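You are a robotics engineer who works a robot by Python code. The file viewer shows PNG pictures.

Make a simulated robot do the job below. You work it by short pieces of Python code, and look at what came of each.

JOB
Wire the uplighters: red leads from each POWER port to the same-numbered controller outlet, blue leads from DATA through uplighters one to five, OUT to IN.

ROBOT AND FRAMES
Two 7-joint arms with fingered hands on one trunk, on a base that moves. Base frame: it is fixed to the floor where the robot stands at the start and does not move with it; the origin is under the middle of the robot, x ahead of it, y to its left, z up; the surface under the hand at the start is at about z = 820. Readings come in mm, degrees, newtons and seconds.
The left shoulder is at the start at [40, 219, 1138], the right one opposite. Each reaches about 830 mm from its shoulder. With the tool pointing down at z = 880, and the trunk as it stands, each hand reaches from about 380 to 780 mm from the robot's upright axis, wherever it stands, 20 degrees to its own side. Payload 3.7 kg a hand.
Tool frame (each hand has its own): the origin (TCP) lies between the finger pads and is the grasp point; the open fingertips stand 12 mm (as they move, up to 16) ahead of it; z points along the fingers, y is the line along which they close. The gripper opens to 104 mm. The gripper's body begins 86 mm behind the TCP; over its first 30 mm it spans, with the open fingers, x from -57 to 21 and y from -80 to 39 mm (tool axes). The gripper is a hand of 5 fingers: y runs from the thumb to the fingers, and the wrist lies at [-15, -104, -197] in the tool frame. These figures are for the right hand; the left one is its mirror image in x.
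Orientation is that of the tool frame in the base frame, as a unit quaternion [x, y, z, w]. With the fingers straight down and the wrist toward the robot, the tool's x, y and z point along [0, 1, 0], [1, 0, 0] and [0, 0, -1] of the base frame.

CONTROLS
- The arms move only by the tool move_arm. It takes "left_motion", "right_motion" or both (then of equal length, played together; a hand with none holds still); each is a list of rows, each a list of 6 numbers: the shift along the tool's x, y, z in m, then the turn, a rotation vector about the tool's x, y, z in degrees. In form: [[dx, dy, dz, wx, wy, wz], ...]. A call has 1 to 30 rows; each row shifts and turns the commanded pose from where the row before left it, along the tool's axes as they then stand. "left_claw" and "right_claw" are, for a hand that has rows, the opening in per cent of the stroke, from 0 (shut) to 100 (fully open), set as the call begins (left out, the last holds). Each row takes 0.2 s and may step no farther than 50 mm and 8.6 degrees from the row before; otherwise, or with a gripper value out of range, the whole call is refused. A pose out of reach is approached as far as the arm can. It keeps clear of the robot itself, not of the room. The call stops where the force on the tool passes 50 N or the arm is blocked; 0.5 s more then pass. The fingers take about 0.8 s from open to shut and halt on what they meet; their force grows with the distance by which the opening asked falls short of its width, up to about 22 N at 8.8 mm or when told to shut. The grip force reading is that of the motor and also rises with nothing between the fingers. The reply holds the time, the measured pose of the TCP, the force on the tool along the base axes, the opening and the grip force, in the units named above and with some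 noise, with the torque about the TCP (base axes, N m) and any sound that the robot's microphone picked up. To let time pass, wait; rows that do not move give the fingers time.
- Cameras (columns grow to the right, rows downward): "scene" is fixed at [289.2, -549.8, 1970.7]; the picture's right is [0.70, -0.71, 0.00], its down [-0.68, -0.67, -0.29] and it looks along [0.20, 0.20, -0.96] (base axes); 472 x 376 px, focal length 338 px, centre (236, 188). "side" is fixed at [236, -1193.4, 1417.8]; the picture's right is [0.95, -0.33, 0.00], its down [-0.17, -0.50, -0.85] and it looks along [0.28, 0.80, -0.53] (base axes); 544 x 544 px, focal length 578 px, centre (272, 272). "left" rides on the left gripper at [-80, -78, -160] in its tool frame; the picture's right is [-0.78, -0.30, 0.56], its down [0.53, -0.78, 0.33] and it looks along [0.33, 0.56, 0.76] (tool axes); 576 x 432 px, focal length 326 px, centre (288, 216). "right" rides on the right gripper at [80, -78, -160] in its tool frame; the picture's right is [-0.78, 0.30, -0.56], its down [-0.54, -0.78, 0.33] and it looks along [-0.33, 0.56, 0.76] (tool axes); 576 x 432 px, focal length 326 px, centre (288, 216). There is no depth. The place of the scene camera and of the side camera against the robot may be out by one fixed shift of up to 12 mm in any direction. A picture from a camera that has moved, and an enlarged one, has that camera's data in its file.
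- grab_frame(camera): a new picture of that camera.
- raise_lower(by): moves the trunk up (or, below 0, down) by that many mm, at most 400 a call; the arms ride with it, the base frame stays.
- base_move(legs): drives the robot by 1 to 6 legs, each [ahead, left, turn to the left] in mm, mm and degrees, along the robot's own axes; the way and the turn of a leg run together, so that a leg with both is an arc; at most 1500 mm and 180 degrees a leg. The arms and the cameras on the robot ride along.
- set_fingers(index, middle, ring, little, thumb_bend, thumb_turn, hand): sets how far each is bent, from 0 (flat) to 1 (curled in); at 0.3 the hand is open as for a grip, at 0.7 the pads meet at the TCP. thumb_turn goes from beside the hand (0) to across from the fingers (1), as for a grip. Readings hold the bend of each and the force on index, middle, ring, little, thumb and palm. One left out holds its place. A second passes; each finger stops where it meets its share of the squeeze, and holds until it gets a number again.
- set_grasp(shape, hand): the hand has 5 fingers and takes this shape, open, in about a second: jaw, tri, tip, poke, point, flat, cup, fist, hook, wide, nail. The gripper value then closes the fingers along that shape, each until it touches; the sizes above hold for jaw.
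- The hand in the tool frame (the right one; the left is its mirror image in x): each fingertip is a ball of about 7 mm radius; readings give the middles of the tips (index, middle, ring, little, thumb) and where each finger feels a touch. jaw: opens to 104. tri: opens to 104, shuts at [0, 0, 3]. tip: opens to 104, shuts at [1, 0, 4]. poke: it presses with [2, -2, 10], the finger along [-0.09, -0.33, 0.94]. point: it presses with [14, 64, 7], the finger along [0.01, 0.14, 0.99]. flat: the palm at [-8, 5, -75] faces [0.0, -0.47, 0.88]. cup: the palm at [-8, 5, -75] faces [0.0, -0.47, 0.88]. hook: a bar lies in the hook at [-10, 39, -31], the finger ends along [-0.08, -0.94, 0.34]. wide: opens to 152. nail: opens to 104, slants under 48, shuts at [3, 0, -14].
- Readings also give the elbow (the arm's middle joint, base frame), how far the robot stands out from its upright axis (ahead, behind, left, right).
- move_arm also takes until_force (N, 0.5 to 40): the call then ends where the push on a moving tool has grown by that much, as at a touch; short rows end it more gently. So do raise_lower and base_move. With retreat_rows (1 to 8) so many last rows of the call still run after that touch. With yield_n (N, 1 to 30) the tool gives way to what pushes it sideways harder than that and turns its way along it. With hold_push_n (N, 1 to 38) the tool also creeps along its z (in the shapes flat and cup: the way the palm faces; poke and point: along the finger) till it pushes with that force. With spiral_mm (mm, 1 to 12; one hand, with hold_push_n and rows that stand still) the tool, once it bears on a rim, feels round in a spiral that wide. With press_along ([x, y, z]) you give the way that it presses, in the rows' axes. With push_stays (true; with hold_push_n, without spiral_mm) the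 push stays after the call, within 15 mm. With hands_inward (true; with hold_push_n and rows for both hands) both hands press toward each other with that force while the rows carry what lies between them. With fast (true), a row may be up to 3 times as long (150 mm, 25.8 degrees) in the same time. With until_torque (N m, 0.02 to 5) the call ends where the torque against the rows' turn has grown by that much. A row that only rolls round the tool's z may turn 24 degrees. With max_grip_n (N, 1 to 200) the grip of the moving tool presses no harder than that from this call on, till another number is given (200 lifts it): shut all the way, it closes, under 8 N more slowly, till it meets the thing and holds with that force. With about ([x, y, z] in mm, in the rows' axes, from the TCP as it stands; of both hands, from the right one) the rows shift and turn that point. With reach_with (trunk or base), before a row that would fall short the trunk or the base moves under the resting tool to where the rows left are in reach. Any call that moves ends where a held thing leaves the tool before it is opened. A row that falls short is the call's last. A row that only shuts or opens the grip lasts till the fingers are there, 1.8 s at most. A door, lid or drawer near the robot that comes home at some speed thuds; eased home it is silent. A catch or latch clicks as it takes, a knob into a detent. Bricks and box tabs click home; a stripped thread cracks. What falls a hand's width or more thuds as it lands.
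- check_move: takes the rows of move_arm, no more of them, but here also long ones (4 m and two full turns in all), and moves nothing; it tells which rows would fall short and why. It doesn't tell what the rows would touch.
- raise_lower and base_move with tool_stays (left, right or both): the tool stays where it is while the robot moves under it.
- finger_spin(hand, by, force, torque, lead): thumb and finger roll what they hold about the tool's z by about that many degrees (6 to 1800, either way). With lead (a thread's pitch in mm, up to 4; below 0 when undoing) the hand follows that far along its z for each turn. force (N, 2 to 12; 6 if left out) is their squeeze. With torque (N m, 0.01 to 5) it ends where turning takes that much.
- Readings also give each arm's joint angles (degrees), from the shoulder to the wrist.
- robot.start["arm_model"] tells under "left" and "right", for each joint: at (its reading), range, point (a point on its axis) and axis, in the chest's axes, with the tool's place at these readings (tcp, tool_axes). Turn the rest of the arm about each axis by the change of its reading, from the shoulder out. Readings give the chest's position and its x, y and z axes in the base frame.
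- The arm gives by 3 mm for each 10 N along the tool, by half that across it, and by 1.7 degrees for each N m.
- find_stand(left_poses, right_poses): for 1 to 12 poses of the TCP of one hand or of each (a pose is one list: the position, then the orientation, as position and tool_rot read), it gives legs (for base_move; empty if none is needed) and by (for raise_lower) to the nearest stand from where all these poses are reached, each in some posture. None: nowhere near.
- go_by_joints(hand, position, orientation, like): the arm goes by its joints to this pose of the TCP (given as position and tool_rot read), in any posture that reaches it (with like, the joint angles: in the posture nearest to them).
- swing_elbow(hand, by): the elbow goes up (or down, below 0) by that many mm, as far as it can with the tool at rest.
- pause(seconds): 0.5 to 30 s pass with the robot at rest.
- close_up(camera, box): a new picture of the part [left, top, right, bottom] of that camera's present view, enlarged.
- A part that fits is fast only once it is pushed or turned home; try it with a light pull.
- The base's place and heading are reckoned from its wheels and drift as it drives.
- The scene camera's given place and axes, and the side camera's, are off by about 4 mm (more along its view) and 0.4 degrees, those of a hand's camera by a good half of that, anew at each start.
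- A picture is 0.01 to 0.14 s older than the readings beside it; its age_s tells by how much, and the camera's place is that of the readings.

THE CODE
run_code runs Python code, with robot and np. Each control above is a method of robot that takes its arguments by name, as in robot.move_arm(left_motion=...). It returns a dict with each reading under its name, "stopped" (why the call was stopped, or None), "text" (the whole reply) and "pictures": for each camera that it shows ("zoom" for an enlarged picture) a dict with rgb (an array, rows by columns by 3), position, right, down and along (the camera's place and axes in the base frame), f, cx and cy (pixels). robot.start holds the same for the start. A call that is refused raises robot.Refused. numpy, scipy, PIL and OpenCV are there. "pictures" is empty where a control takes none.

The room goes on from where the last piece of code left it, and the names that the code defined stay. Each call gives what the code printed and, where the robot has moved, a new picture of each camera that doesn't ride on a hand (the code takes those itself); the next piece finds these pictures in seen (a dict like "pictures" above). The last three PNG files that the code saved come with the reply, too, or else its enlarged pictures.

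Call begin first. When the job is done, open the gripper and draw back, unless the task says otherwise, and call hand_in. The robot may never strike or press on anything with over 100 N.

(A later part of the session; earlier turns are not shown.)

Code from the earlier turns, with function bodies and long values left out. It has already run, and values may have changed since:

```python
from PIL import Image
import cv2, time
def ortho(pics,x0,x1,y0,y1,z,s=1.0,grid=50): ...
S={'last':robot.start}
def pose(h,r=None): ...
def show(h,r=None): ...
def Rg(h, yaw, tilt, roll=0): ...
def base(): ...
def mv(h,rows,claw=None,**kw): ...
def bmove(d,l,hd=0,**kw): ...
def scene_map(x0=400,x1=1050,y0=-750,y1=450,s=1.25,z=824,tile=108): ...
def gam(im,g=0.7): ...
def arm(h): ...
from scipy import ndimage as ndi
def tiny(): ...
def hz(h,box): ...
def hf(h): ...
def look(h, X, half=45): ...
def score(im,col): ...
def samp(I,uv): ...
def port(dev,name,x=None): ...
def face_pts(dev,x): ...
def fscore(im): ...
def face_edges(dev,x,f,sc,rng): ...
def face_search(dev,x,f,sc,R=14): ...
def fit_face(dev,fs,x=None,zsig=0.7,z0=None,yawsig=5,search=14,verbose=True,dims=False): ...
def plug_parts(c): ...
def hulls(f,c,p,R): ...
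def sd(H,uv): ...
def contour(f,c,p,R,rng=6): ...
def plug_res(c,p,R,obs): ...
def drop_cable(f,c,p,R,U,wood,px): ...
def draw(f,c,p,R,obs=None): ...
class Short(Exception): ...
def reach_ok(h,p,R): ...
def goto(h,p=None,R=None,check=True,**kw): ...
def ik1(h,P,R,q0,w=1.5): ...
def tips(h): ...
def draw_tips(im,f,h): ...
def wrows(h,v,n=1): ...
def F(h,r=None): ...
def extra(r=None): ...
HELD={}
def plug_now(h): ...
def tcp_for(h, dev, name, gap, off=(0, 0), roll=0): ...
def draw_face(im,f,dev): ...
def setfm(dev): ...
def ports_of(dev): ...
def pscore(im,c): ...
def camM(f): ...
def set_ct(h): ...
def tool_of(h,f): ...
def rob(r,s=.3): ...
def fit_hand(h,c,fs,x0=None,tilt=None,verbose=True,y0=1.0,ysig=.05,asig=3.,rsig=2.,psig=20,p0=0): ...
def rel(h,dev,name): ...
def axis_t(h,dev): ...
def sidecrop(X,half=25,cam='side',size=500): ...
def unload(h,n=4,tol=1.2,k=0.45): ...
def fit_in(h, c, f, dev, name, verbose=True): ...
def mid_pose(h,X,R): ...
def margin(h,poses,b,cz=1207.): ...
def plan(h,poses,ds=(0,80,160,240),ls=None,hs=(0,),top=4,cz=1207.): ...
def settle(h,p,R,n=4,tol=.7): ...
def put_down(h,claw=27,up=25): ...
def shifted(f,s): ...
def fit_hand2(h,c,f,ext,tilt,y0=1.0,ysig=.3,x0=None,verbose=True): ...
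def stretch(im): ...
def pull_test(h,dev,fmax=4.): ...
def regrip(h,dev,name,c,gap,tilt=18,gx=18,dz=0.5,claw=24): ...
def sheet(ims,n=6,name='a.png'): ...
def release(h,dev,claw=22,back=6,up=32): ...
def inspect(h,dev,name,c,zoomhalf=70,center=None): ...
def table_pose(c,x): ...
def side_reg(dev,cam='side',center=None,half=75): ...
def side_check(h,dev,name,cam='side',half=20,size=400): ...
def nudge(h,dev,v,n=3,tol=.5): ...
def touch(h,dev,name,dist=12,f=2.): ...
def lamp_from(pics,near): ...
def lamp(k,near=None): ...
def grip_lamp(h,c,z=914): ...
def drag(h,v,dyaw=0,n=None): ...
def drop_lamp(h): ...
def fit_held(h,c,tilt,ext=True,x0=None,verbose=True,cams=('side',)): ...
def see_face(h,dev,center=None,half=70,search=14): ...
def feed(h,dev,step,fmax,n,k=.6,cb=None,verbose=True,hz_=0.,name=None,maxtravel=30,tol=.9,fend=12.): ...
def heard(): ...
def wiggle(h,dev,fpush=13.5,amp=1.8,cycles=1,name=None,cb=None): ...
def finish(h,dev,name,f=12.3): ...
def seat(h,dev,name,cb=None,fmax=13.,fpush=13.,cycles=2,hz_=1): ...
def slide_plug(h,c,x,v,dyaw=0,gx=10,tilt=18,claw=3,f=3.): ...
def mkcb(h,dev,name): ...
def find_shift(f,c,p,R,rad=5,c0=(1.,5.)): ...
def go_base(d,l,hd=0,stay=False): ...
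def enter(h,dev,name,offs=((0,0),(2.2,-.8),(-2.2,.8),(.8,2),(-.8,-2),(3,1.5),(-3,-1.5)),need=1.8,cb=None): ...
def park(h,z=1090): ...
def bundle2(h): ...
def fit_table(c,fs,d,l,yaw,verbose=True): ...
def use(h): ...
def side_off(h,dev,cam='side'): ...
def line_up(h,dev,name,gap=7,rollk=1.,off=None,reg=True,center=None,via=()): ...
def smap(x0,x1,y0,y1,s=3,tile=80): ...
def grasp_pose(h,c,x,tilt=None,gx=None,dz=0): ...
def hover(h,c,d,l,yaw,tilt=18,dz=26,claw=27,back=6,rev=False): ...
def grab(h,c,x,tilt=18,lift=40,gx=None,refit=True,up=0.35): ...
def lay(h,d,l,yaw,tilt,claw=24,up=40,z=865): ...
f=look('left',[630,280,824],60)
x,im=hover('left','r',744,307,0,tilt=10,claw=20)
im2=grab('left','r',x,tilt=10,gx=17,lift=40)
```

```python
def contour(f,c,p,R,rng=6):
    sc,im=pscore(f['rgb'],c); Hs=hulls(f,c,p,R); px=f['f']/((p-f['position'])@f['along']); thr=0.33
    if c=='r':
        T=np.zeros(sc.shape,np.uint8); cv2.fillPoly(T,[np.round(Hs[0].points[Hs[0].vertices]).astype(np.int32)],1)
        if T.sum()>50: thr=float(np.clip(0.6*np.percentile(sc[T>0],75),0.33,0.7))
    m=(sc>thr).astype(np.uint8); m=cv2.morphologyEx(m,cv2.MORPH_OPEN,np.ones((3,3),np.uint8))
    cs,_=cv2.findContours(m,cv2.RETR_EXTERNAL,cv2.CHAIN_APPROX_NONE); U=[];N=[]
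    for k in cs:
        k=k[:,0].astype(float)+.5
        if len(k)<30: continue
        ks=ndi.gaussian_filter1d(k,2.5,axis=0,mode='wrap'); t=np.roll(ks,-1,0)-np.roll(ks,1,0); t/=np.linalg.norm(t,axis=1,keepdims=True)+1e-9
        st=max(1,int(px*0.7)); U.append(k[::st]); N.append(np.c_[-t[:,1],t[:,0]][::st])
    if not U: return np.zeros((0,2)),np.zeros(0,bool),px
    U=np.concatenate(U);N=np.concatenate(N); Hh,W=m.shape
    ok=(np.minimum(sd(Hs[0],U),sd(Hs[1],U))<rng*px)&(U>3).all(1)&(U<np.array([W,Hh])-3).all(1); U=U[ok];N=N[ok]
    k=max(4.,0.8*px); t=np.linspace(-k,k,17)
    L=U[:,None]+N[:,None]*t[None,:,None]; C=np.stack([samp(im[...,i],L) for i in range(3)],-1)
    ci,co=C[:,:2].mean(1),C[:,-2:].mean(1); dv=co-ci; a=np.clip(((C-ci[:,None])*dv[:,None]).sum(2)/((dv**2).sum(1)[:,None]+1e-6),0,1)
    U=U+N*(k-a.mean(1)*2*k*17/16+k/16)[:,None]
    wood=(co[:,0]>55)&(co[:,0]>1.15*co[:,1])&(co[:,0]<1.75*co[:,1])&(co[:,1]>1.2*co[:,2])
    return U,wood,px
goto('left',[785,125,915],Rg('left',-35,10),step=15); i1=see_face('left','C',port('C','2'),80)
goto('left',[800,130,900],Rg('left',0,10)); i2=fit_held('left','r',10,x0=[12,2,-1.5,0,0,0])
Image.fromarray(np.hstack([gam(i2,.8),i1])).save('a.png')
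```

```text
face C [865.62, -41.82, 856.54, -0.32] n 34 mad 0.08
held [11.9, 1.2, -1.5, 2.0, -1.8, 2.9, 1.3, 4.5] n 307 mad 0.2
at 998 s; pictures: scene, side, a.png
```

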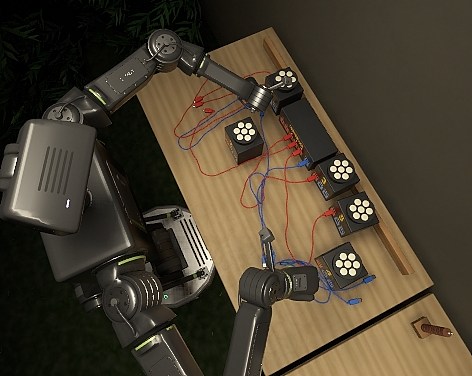

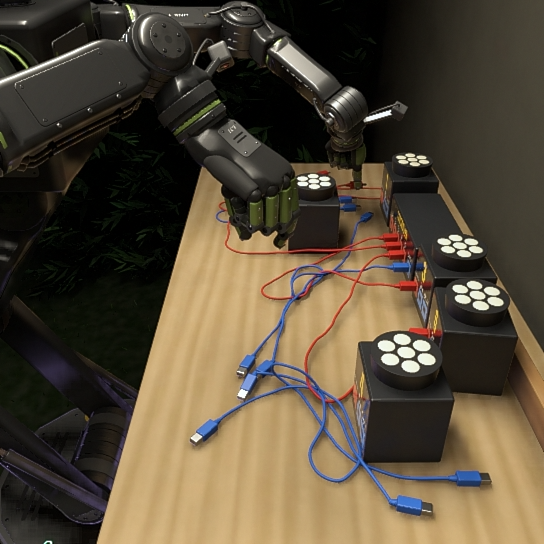

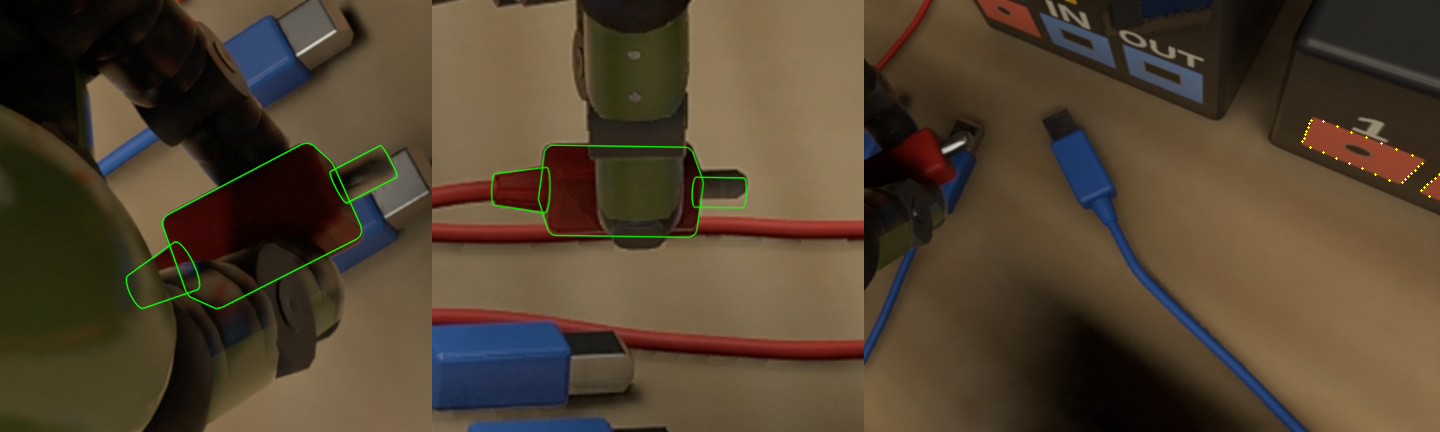

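```python
import inspect as _insp
show('left'); print(base())
m=scene_map(); Image.fromarray(gam(m)).save('m.png')
f=hf('left'); Image.fromarray(gam(f['rgb'])).save('a.png')
Image.fromarray(gam(look('side',[830,0,860],250)['rgb'])).save('b.png')
```

```text
left t 998.2 p [799.7 129.  899.2] F [-0.1  0.3  0.1] w 8.0 g 21.8 ff [20.8, 0.1, 0.0, 0.0, 20.7, 0.0] stop None
[ 210.8 -126.4    0.1]
at 999 s; pictures: m.png, a.png, b.png
```

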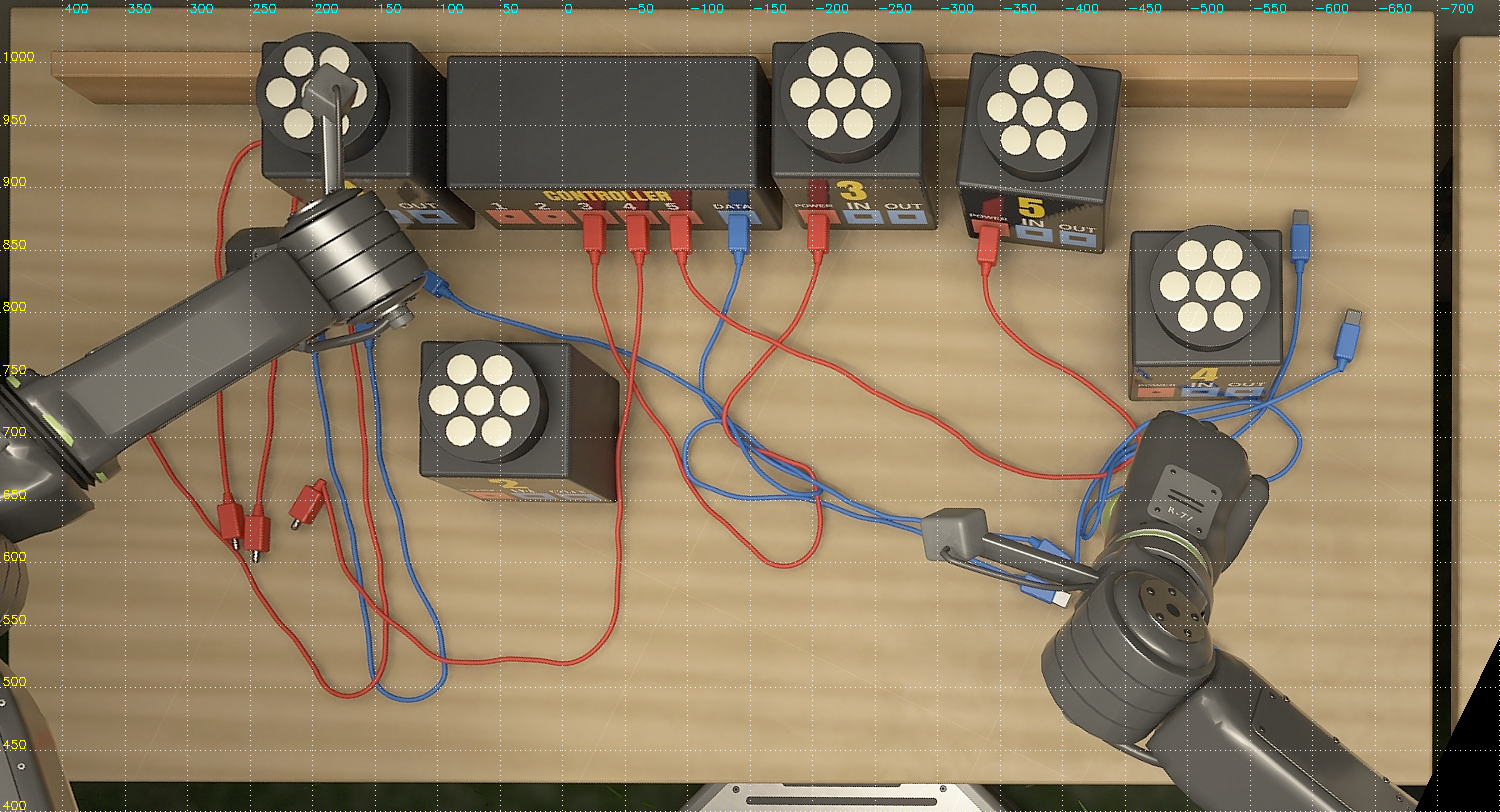

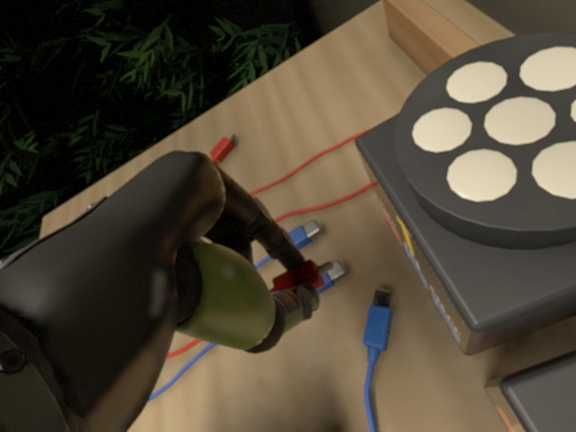

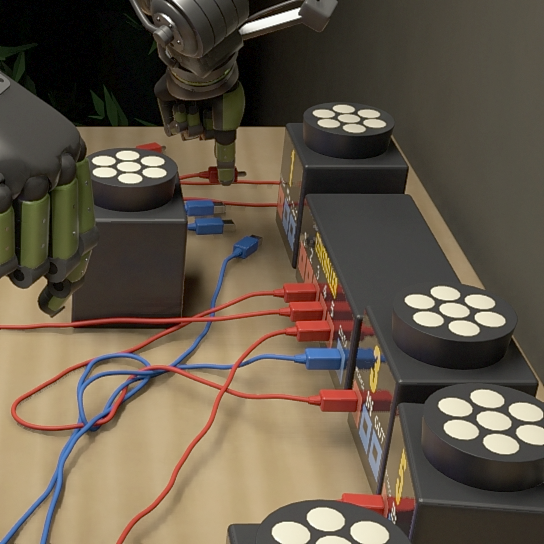

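```python
use('left')
R=pose('left')[1]
goto('left',[822,105,885],R,step=8,until_force=4)
i1=fit_held('left','r',10,x0=HELD['left']['x'])
print(margin('left',[tcp_for('left','C','1',7),tcp_for('left','C','1',-9)],base()))
Image.fromarray(gam(i1)).save('a.png')
g=look('left',port('C','2'),80); Image.fromarray(gam(draw_face(g['rgb'].copy(),g,'C'))).save('b.png'); tiny()
```

```text
held [11.9, 1.1, -1.5, 1.2, -2.8, 1.0, -0.0, 4.3] n 305 mad 0.21
[27.031281132925173, 23.670059438346144]
at 1001 s; pictures: scene, side, a.png, b.png, t.png
```

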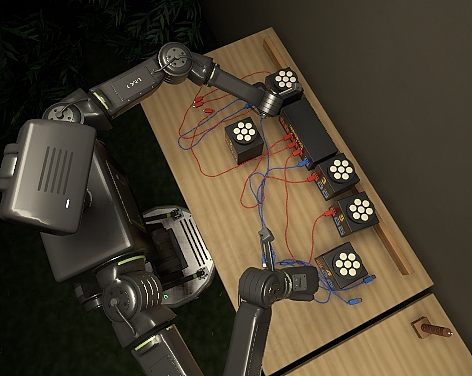

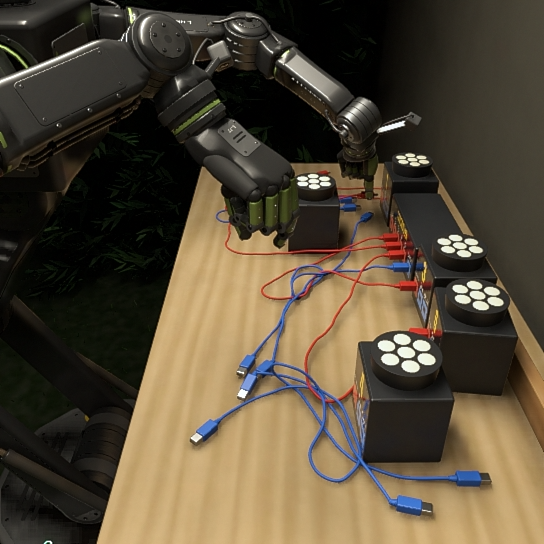

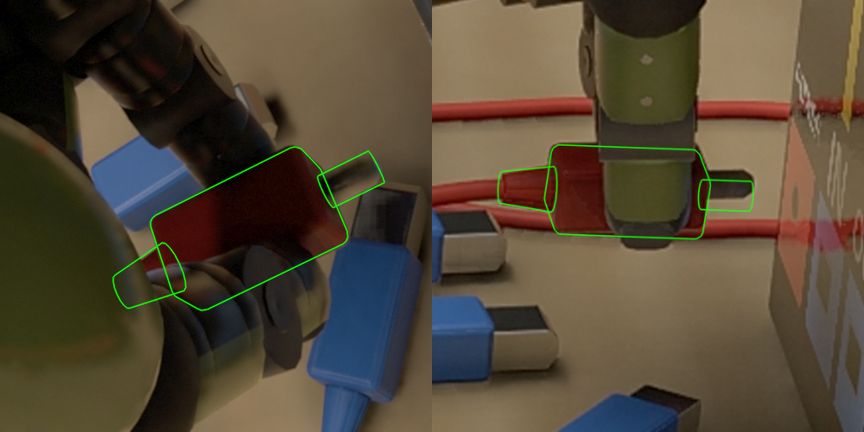

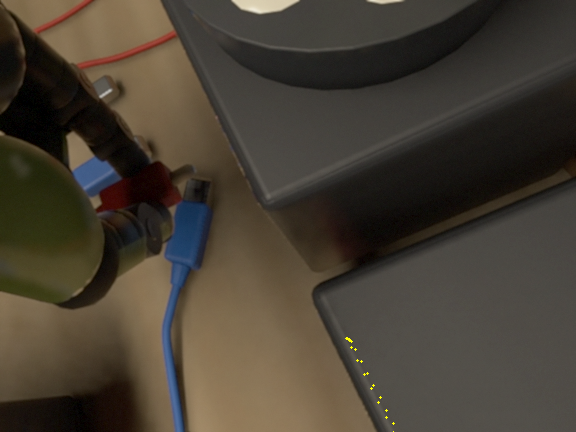

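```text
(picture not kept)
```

```python
goto('left',[825,62,872],R,step=8,until_force=4)
x0=HELD['left']['x'].copy(); x0[4]=0
i1=fit_held('left','r',10,x0=x0)
Image.fromarray(gam(i1)).save('a.png')
Image.fromarray(gam(look('side',[830,40,890],120)['rgb'])).save('b.png'); tiny()
```

```text
held [11.7, 1.3, -1.5, 0.7, 0.6, -1.1, 1.4, 4.3] n 268 mad 0.13
at 1003 s; pictures: scene, side, a.png, b.png, t.png
```

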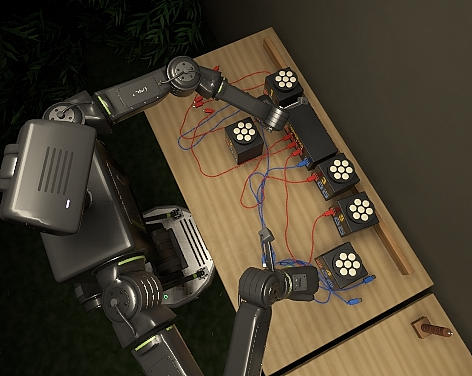

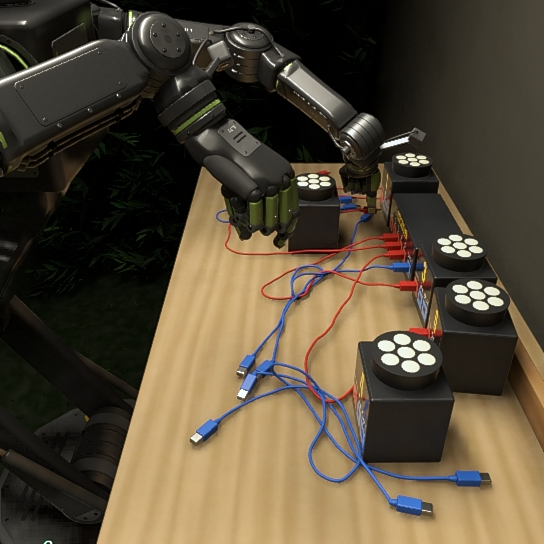

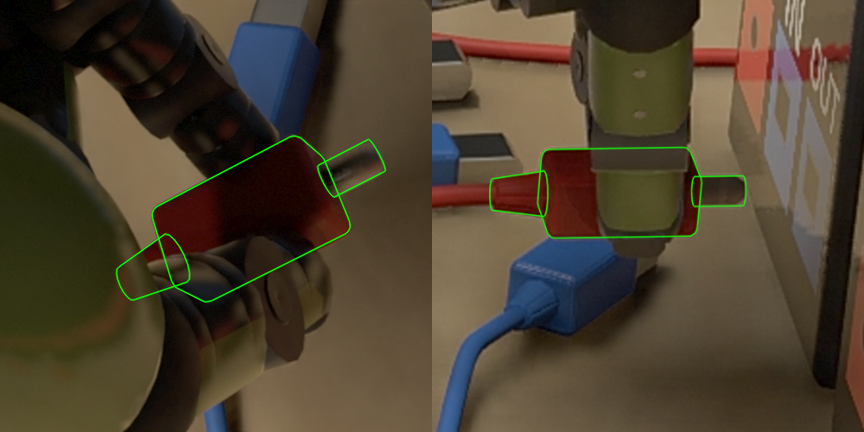

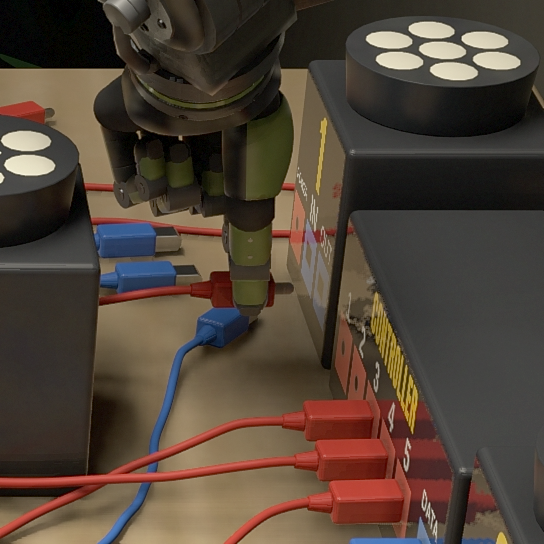

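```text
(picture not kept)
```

```python
im=line_up('left','C','1',center=port('C','2'),via=([-2,20,8],[-1,0,4]))
Image.fromarray(np.hstack([im,gam(look('left',pose('left')[0]+[15,0,0],40)['rgb'])])).save('a.png')
Image.fromarray(gam(look('side',[830,20,890],100)['rgb'])).save('b.png'); tiny()
```

```text
reg side C [2.9 3.4] n 66 mad 0.52
side asks [ 0.3 -1.3]
settle [-0.6  0.1  0.6] rel [-7.6  0.4 -0.7] F [ 0.3  0.4 -0.2]
at 1009 s; pictures: scene, side, a.png, b.png, t.png
```

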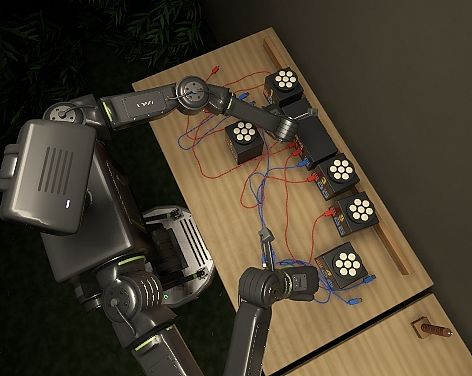

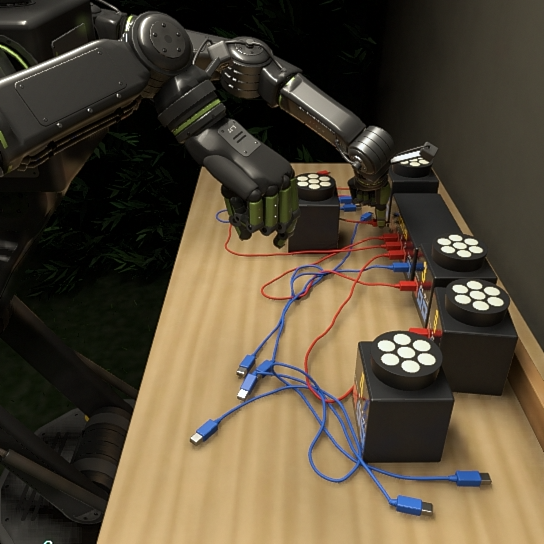

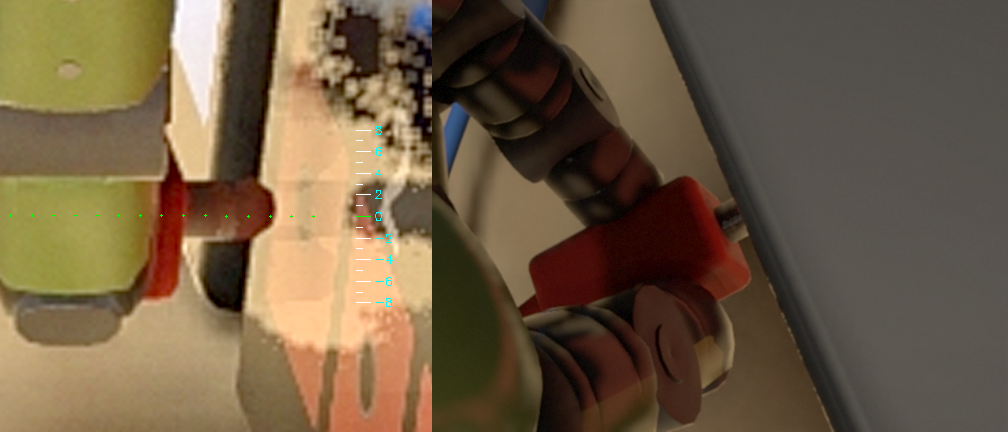

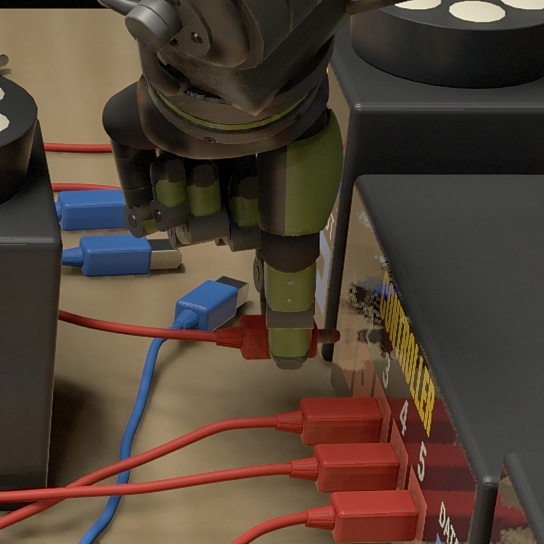

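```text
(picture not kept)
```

```python
ims=[]; cb=mkcb('left','C','1')
ok=enter('left','C','1',need=1.2,cb=cb); print(ok)
if ok:
    ok2=seat('left','C','1',cb=None); cb(); print('seated',ok2,S['snap']); show('left')
sheet(ims,4); tiny()
```

```text
try (0, 0) end [-1.7 -0.9 -0.8 -4.3  0.5  0.3] max -1.7
try (2.2, -0.8) end [-0.8  3.2 -2.4 -3.7  1.2  0.5] max -0.8
try (-2.2, 0.8) end [-2.7 -1.2 -1.5 -5.4  0.3  1.2] max -2.0
try (0.8, 2) end [-0.5  2.7 -0.6 -3.6  0.5 -0.1] max -0.5
try (-0.8, -2) end [-2.2 -0.2 -3.7 -3.8  0.1 -0.1] max -2.2
try (3, 1.5) end [ 1.2  3.9 -0.8 -4.4  0.4  0.4] max 1.2
try (-3, -1.5) end [-2.1 -2.2 -1.2 -4.7  1.1  0.7] max -1.6
False
at 1061 s; pictures: scene, side, a.png, t.png
```

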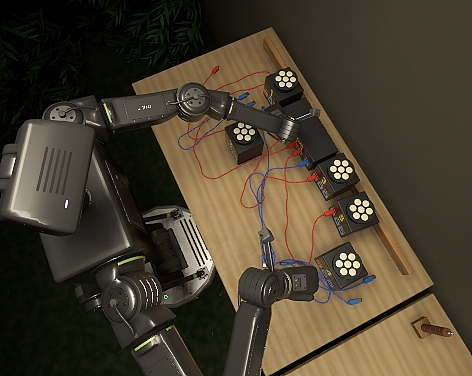

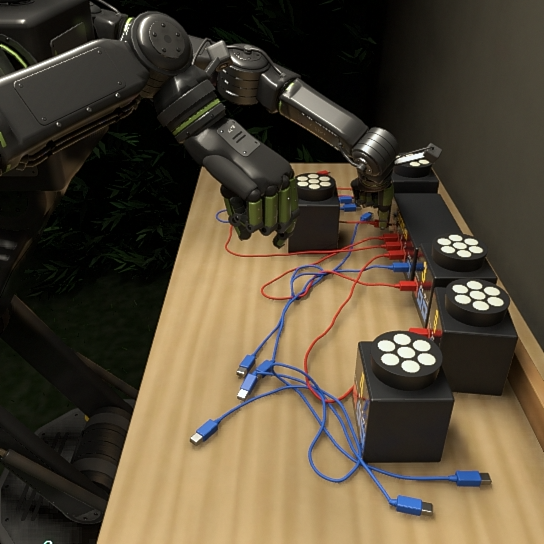

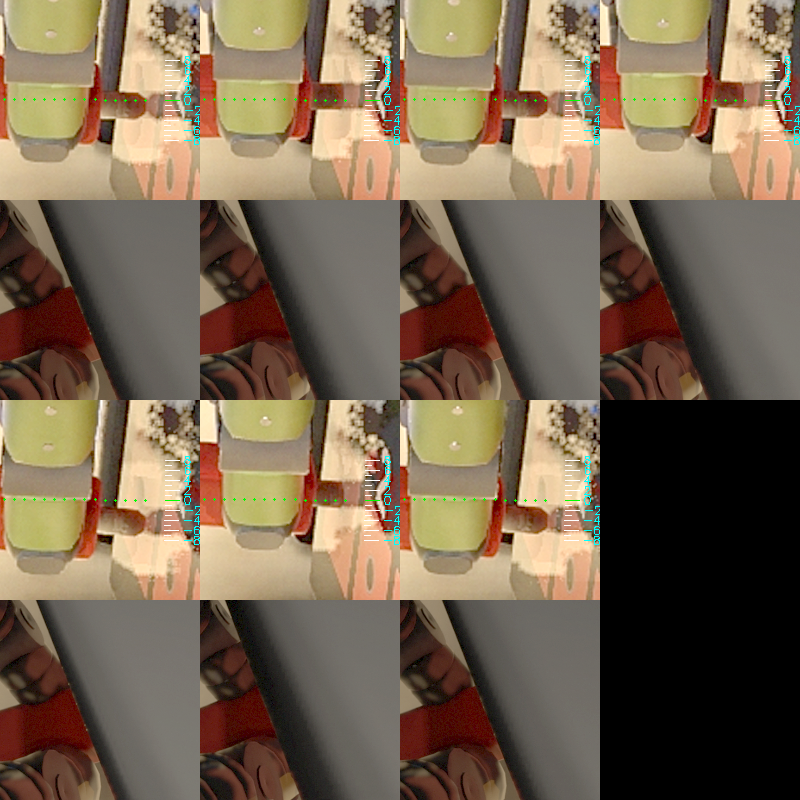

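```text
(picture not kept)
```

```python
h='left'
mv(h,wrows(h,[-5,0,0],2)); r=rel(h,'C','1'); nudge(h,'C',[min(0,-6-r[0]),4.0-r[1],-1.3-r[2]]); print(rel(h,'C','1'))
ims=[]; cb=mkcb('left','C','1'); cb()
ok=enter('left','C','1',offs=((0,0),(1.2,-.6),(-.5,-1)),need=0.3,cb=cb); print(ok)
if ok:
    ok2=seat('left','C','1',cb=None); cb(); print('seated',ok2,S['snap']); show('left')
sheet(ims,4); tiny()
```

```text
[-5.8  3.6 -1.9]
try (0, 0) end [ 0.4  4.  -1.2 -3.8  0.3  0.6] max 0.4
try (1.2, -0.6) end [ 0.8  4.  -0.7 -4.1  0.9  0.5] max 0.8
True
feed 6 snap False
[[  0.8   3.7  -1.8  -5.2   0.8   0.6]
 [  3.    4.8  -0.2  -8.9   0.5   0.8]
 [  3.    4.1  -0.6 -13.    0.3   1. ]]
[ 0.  -1.8] [ 4.2  5.1 -1.3] [-14.5  -1.    2.9] 
[ 1.8 -0.9] [ 4.1  5.2 -0.9] [-13.2  -2.5   1. ] 
[1.8 0.9] [ 2.3  5.2 -0. ] [-11.7  -2.9  -1. ] 
[0.  1.8] [2.9 4.9 0.4] [-12.9  -1.3  -0.9] 
[-1.8  0.9] [4.2 3.2 0.2] [-14.6  -1.6  -0.4] 
[-1.8 -0.9] [ 5.8  1.8 -2.3] [-8.7 -2.1  0. ] ['heard: snap']
finish [  7.9   2.1  -2.1 -13.6   0.    0.6]
seated True False
left t 1097.9 p [852.6  24.9 859.6] F [-13.9   0.2   0.4] w 8.4 g 22.2 ff [21.2, 0.0, 0.1, 0.0, 21.0, 0.1] stop None
at 1098 s; pictures: scene, side, a.png, t.png
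```

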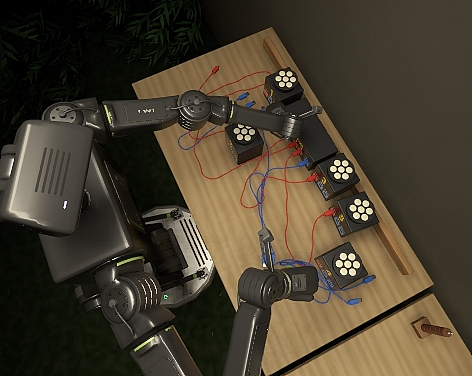

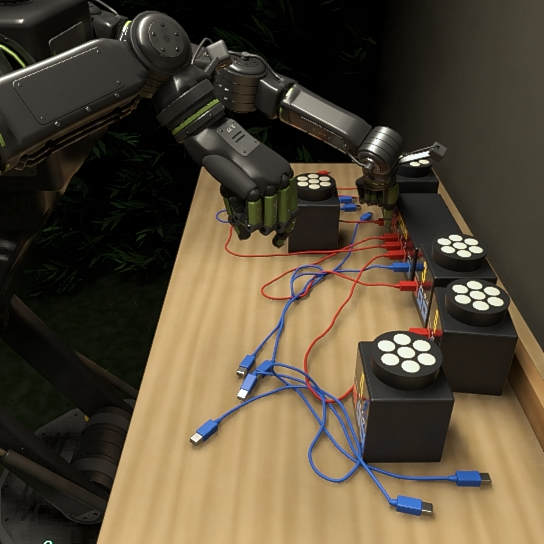

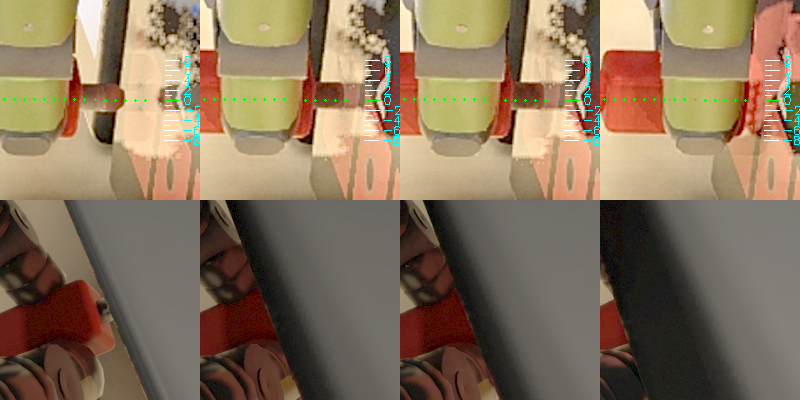

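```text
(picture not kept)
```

```python
release('left','C',claw=22)
goto('left',[830,25,1010],step=15,until_force=5)
goto('left',[700,330,1080],Rg('left',-20,10))
Image.fromarray(gam(look('side',[850,0,860],60)['rgb'])).save('b.png')
Image.fromarray(gam(smap(430,1000,-120,440,s=2))).save('m.png'); tiny()
```

```text
at 1115 s; pictures: scene, side, b.png, m.png, t.png
```

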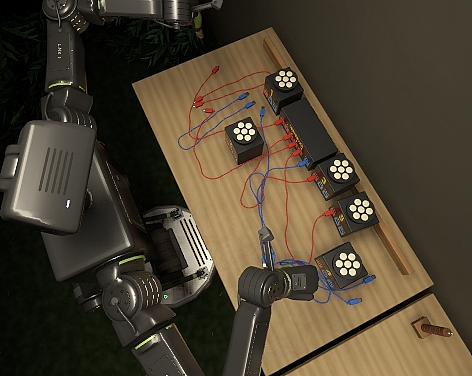

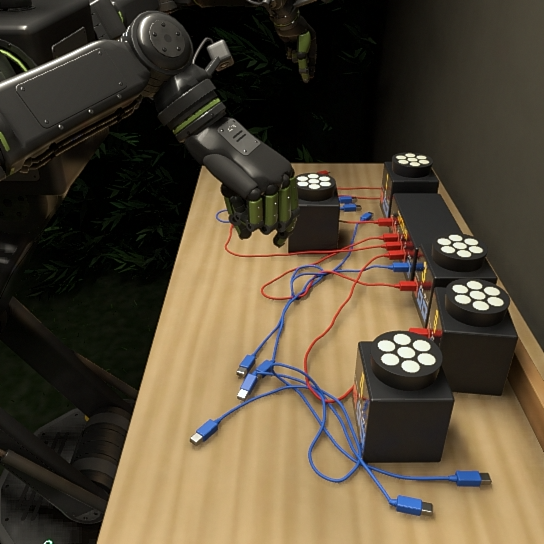

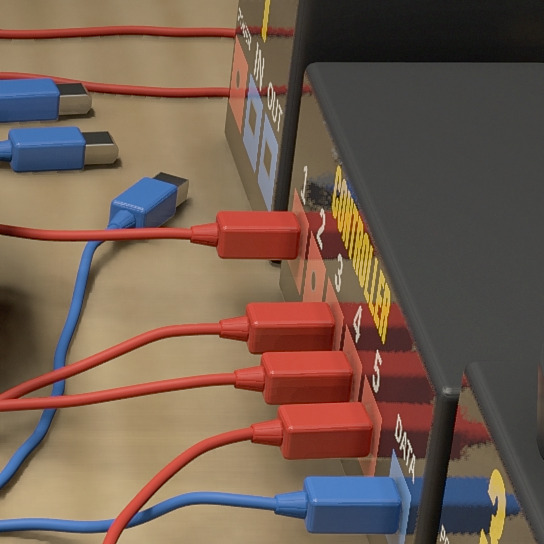

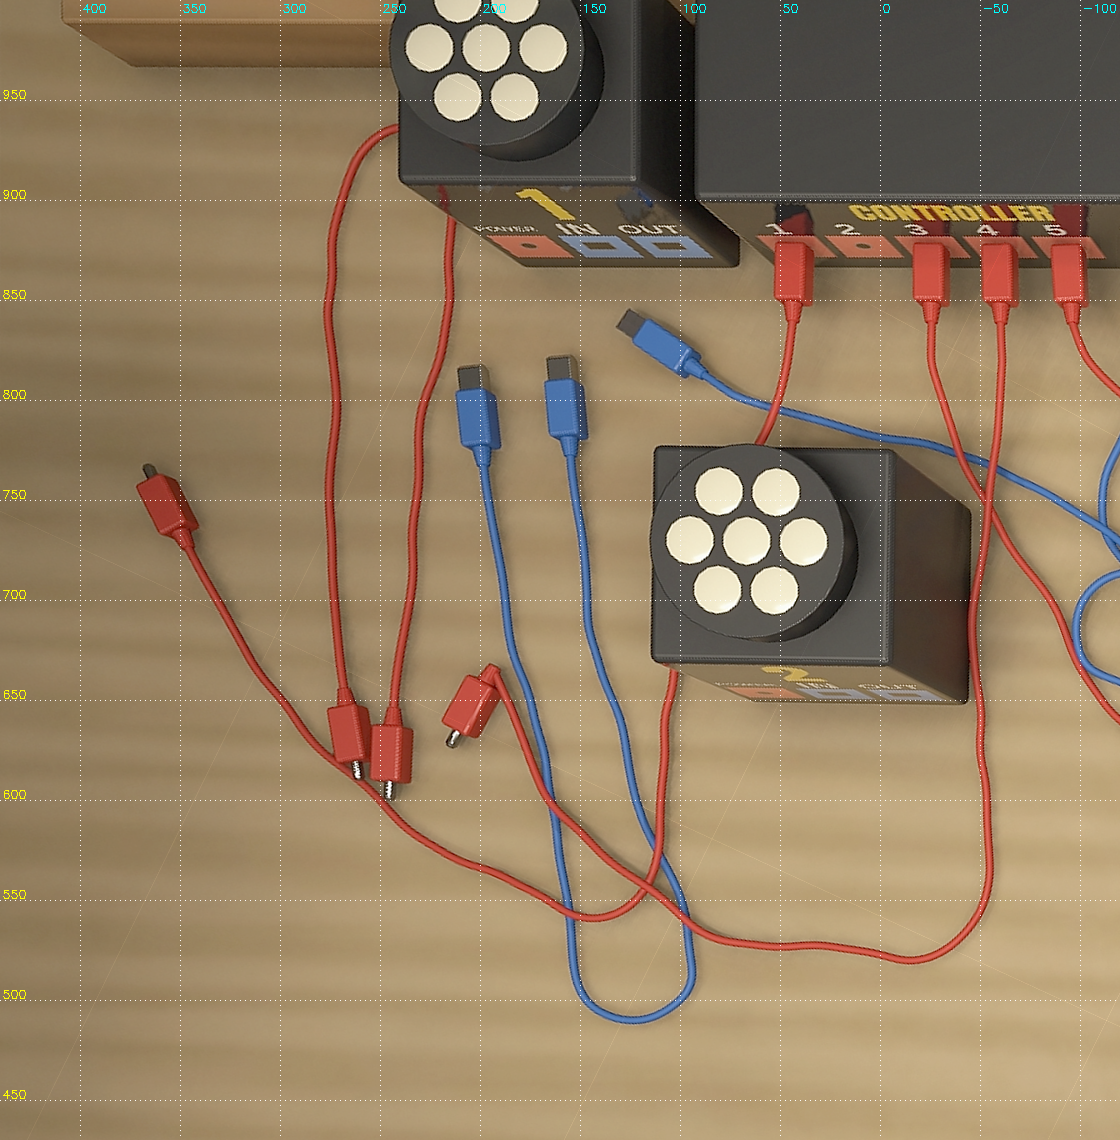

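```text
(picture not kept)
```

```python
Image.fromarray(gam(smap(500,700,60,300,s=4,tile=79))).save('m.png')
def yawrange(h,p,b,tilt=15,ys=range(-180,181,15)):
    m=[margin(h,[(np.array(p,float),Rg(h,y,tilt))],b)[0] for y in ys]
    return ' '.join(f'{y}:{int(v)}' for y,v in zip(ys,m) if v>0)
for p in ([640,200,830],[630,255,830],[540,100,830],[550,0,830],[560,-150,830]):
    print(p,'L',yawrange('left',p,base()))
for p in ([640,200,830],[630,255,830],[540,100,830],[550,0,830]):
    print(p,'R b130',yawrange('right',p,(200,130,20)))
print(S['last']['stands out'] if 'stands out' in S['last'] else [k for k in S['last'].keys()])
```

```text
[640, 200, 830] L -105:7 -90:31 -75:12 -60:4 -45:3 -30:8 -15:18 0:22 15:19 30:19 45:18 60:18 75:17 90:17 105:17 120:18 135:20 150:24
[630, 255, 830] L -90:32 -75:18 -60:6 -45:3 -30:6 -15:13 0:24 15:21 30:19 45:18 60:18 75:17 90:17 105:17 120:17 135:18 150:21
[540, 100, 830] L -120:19 -105:14 -90:4 -45:0 -30:8 -15:12 0:15 15:17 30:18 45:19 60:20 75:21 90:23 105:25 120:28 135:32 150:37
[550, 0, 830] L -135:22 -120:16 -105:3 -60:2 -45:12 -30:16 -15:16 0:18 15:19 30:20 45:21 60:21 75:23 90:24 105:27 120:31 135:35 150:41
[560, -150, 830] L -150:31 -135:23 -120:8 -105:0 -90:4 -75:13 -60:21 -45:17 -30:13 -15:10 0:8 15:7 30:7 45:7 60:8 75:11 90:14 105:19 120:25 135:32 150:38
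[640, 200, 830] R b130 -120:30 -105:24 -90:19 -75:16 -60:15 -45:15 -30:16 -15:17 0:18 15:19 30:20 45:22 60:23 75:15 90:7 105:3 120:11 135:26 150:29
[630, 255, 830] R b130 -120:29 -105:21 -90:14 -75:10 -60:9 -45:9 -30:10 -15:12 0:14 15:17 30:19 45:22 60:25 75:20 90:12 105:7 120:10 135:22 150:36
[540, 100, 830] R b130 -120:38 -105:33 -90:29 -75:26 -60:24 -45:23 -30:22 -15:21 0:19 15:17 30:14 45:11 60:8 75:1 120:0 135:10 150:15 165:9
[550, 0, 830] R b130 -120:35 -105:31 -90:27 -75:25 -60:23 -45:21 -30:19 -15:18 0:16 15:11 30:6 45:2 105:0 120:8 135:13
[508.0, 311.0, 584.0, 598.0]
at 1115 s; pictures: m.png
```

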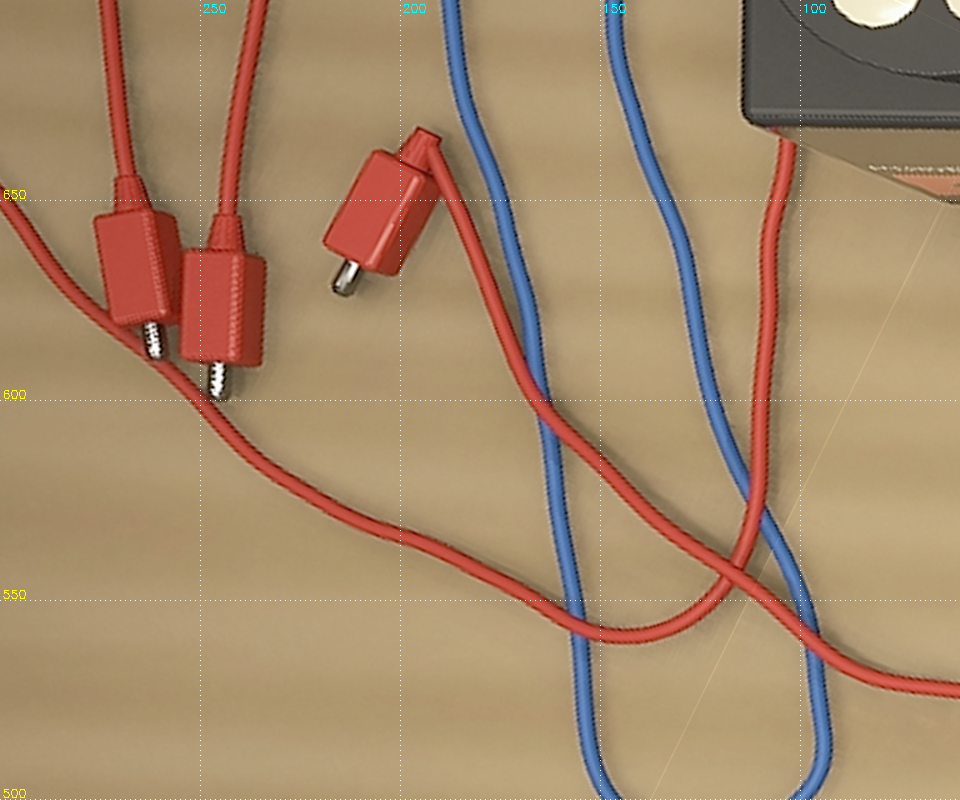

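```python
h='left'
for y in (30,60,90,120,150):
    p=np.array([640,200,850.]); R=Rg(h,y,15)
    ok,t=reach_ok(h,p,R); print(y,ok,t[:400])
print(S['last']['left_joints'] if 'left_joints' in S['last'] else list(S['last'].keys()))
```

```text
30 True every row is in reach
left fingertips at the last pose, as now bent (base frame): [[668.0, -4.0, 846.0], [651.0, -31.0, 894.0], [634.0, -37.0, 898.0], [622.0, -40.0, 901.0], [675.0, -42.0, 848.0]]
60 True every row is in reach
left fingertips at the last pose, as now bent (base frame): [[659.0, -8.0, 846.0], [657.0, -39.0, 894.0], [646.0, -53.0, 898.0], [638.0, -62.0, 901.0], [685.0, -37.0, 847.0]]
90 True every row is in reach
left fingertips at the last pose, as now bent (base frame): [[653.0, -16.0, 846.0], [668.0, -44.0, 894.0], [665.0, -61.0, 898.0], [662.0, -73.0, 901.0], [690.0, -29.0, 847.0]]
120 True every row is in reach
left fingertips at the last pose, as now bent (base frame): [[652.0, -26.0, 846.0], [679.0, -43.0, 894.0], [685.0, -59.0, 898.0], [688.0, -71.0, 901.0], [691.0, -18.0, 847.0]]
150 True every row is in reach
left fingertips at the last pose, as now bent (base frame): [[656.0, -35.0, 847.0], [687.0, -36.0, 895.0], [701.0, -47.0, 898.0], [710.0, -56.0, 901.0], [685.0, -9.0, 848.0]]
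['stopped', 'text', 'time', 'left_position', 'left_tool_rot', 'left_contact_force', 'left_torque', 'left_gripper_width', 'left_grip_force', 'left_shape', 'left_bend', 'left_finger forces', 'left_fingertips', 'left_joint angles', 'left_elbow', 'right_position', 'right_tool_rot', 'right_contact_force', 'right_torque', 'right_gripper_width', 'right_grip_force', 'right_shape', 'right_bend', 'right_finger forces', 'right_fingertips', 'right_joint angles', 'right_elbow', "left joints allow a turn about the tool's z of", 'trunk travel left (down, up)', 'robot x, y, heading', 'stands out', 'chest position', 'chest axes', 'pictures']
at 1115 s; pictures: scene, side
```

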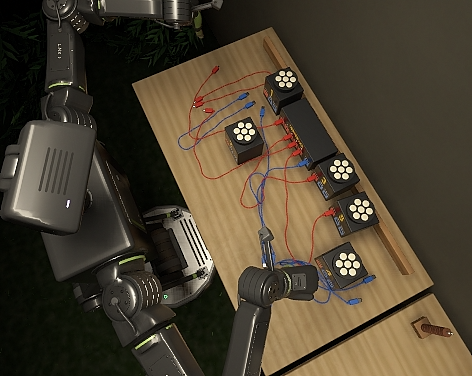

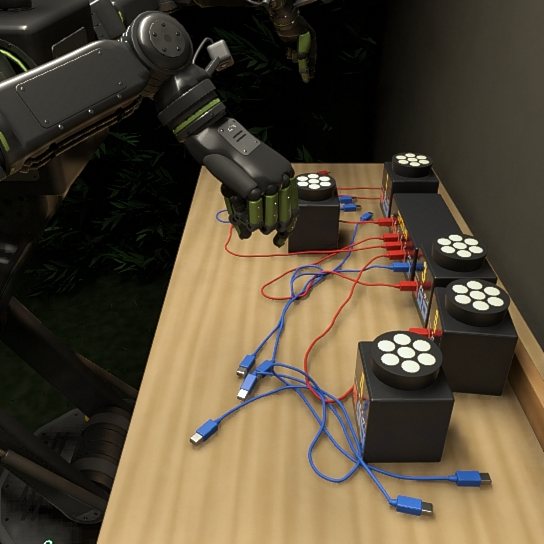

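```python
x,im=hover('left','r',642.5,196.5,150,tilt=15,claw=23,rev=True)
Image.fromarray(gam(im)).save('a.png'); tiny(); arm('left'); print(S['last']["left joints allow a turn about the tool's z of"])
```

```text
plug r [646.5, 197.1, 149.6, 0.1] n 136 mad 0.22
left q [  83.7   63.5 -119.8  123.  -151.9   79.5  -35.4] elbow [ 406.6  369.1 1187.7] chest [ 212.2 -127.1 1213.7]
[20.0, -260.0]
at 1123 s; pictures: scene, side, a.png, t.png
```

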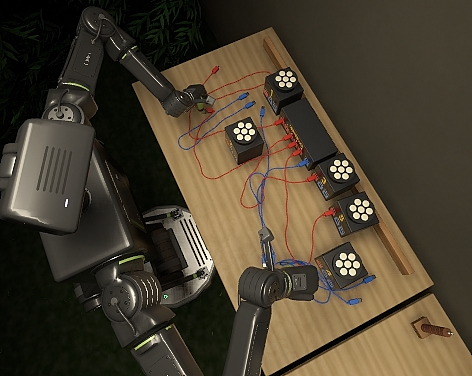

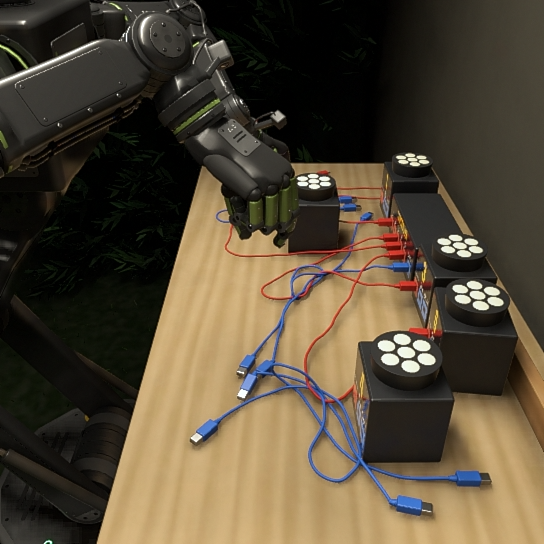

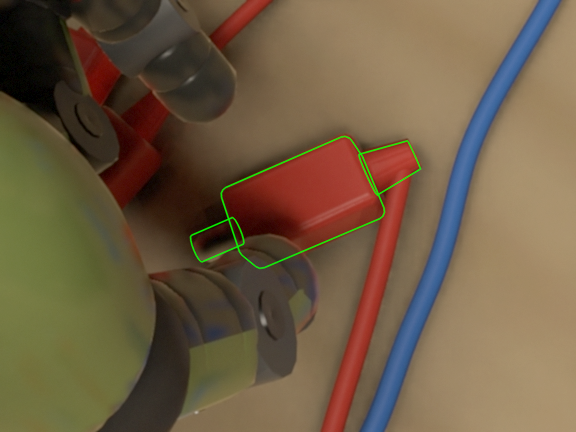

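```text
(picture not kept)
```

```python
im=grab('left','r',x,tilt=15,lift=50,gx=11)
Image.fromarray(gam(im)).save('a.png'); tiny(); show('left')
```

```text
plug r [643.3, 201.0, 142.1, 0.0] n 129 mad 0.28
Traceback (most recent call last):
  File "code124", line 1, in <module>
    im=grab('left','r',x,tilt=15,lift=50,gx=11)
  File "code106", line 21, in grab
    Image.fromarray(gam(np.hstack([draw(f,c,pp,RR),draw(f,c,*table_pose(c,x))]))).save('a.png'); raise Exception('fits disagree')
                                                                                                 ^^^^^^^^^^^^^^^^^^^^^^^^^^^^^^^^
Exception: fits disagree
at 1124 s; pictures: scene, side, a.png
```

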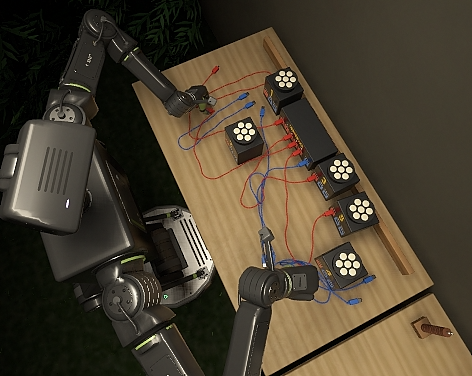

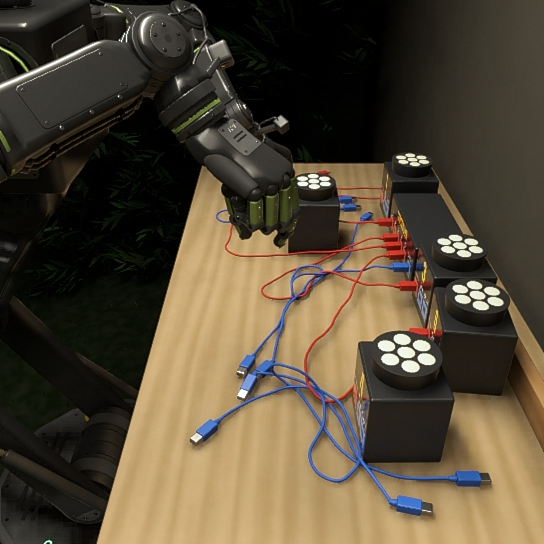

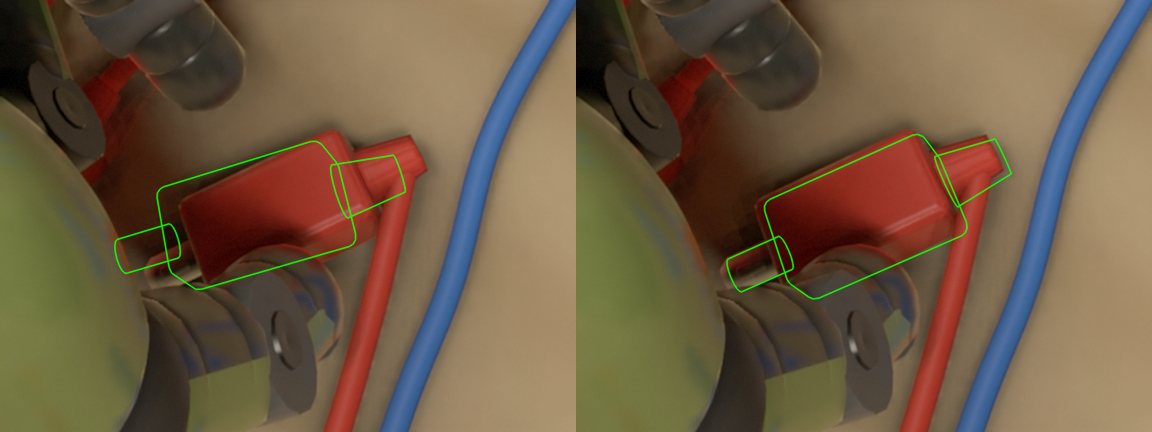

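```python
x=np.array([645.8,198.0,149.6,0.1])
im=grab('left','r',x,tilt=15,lift=50,gx=11,refit=False)
Image.fromarray(gam(im)).save('a.png'); tiny(); show('left')
```

```text
F [-0.  -0.3  0.2] mid [642.6 199.6 828.4] err [-0.7  0.1]
width 10.2 10.2 grip 21.8 21.9 
left t 1137.8 p [640.3 201.1 880.1] F [-0.3  0.2 -0.6] w 10.2 g 21.9 ff [20.8, 0.1, 0.0, 0.0, 20.8, 0.0] stop None
at 1138 s; pictures: scene, side, a.png, t.png
```

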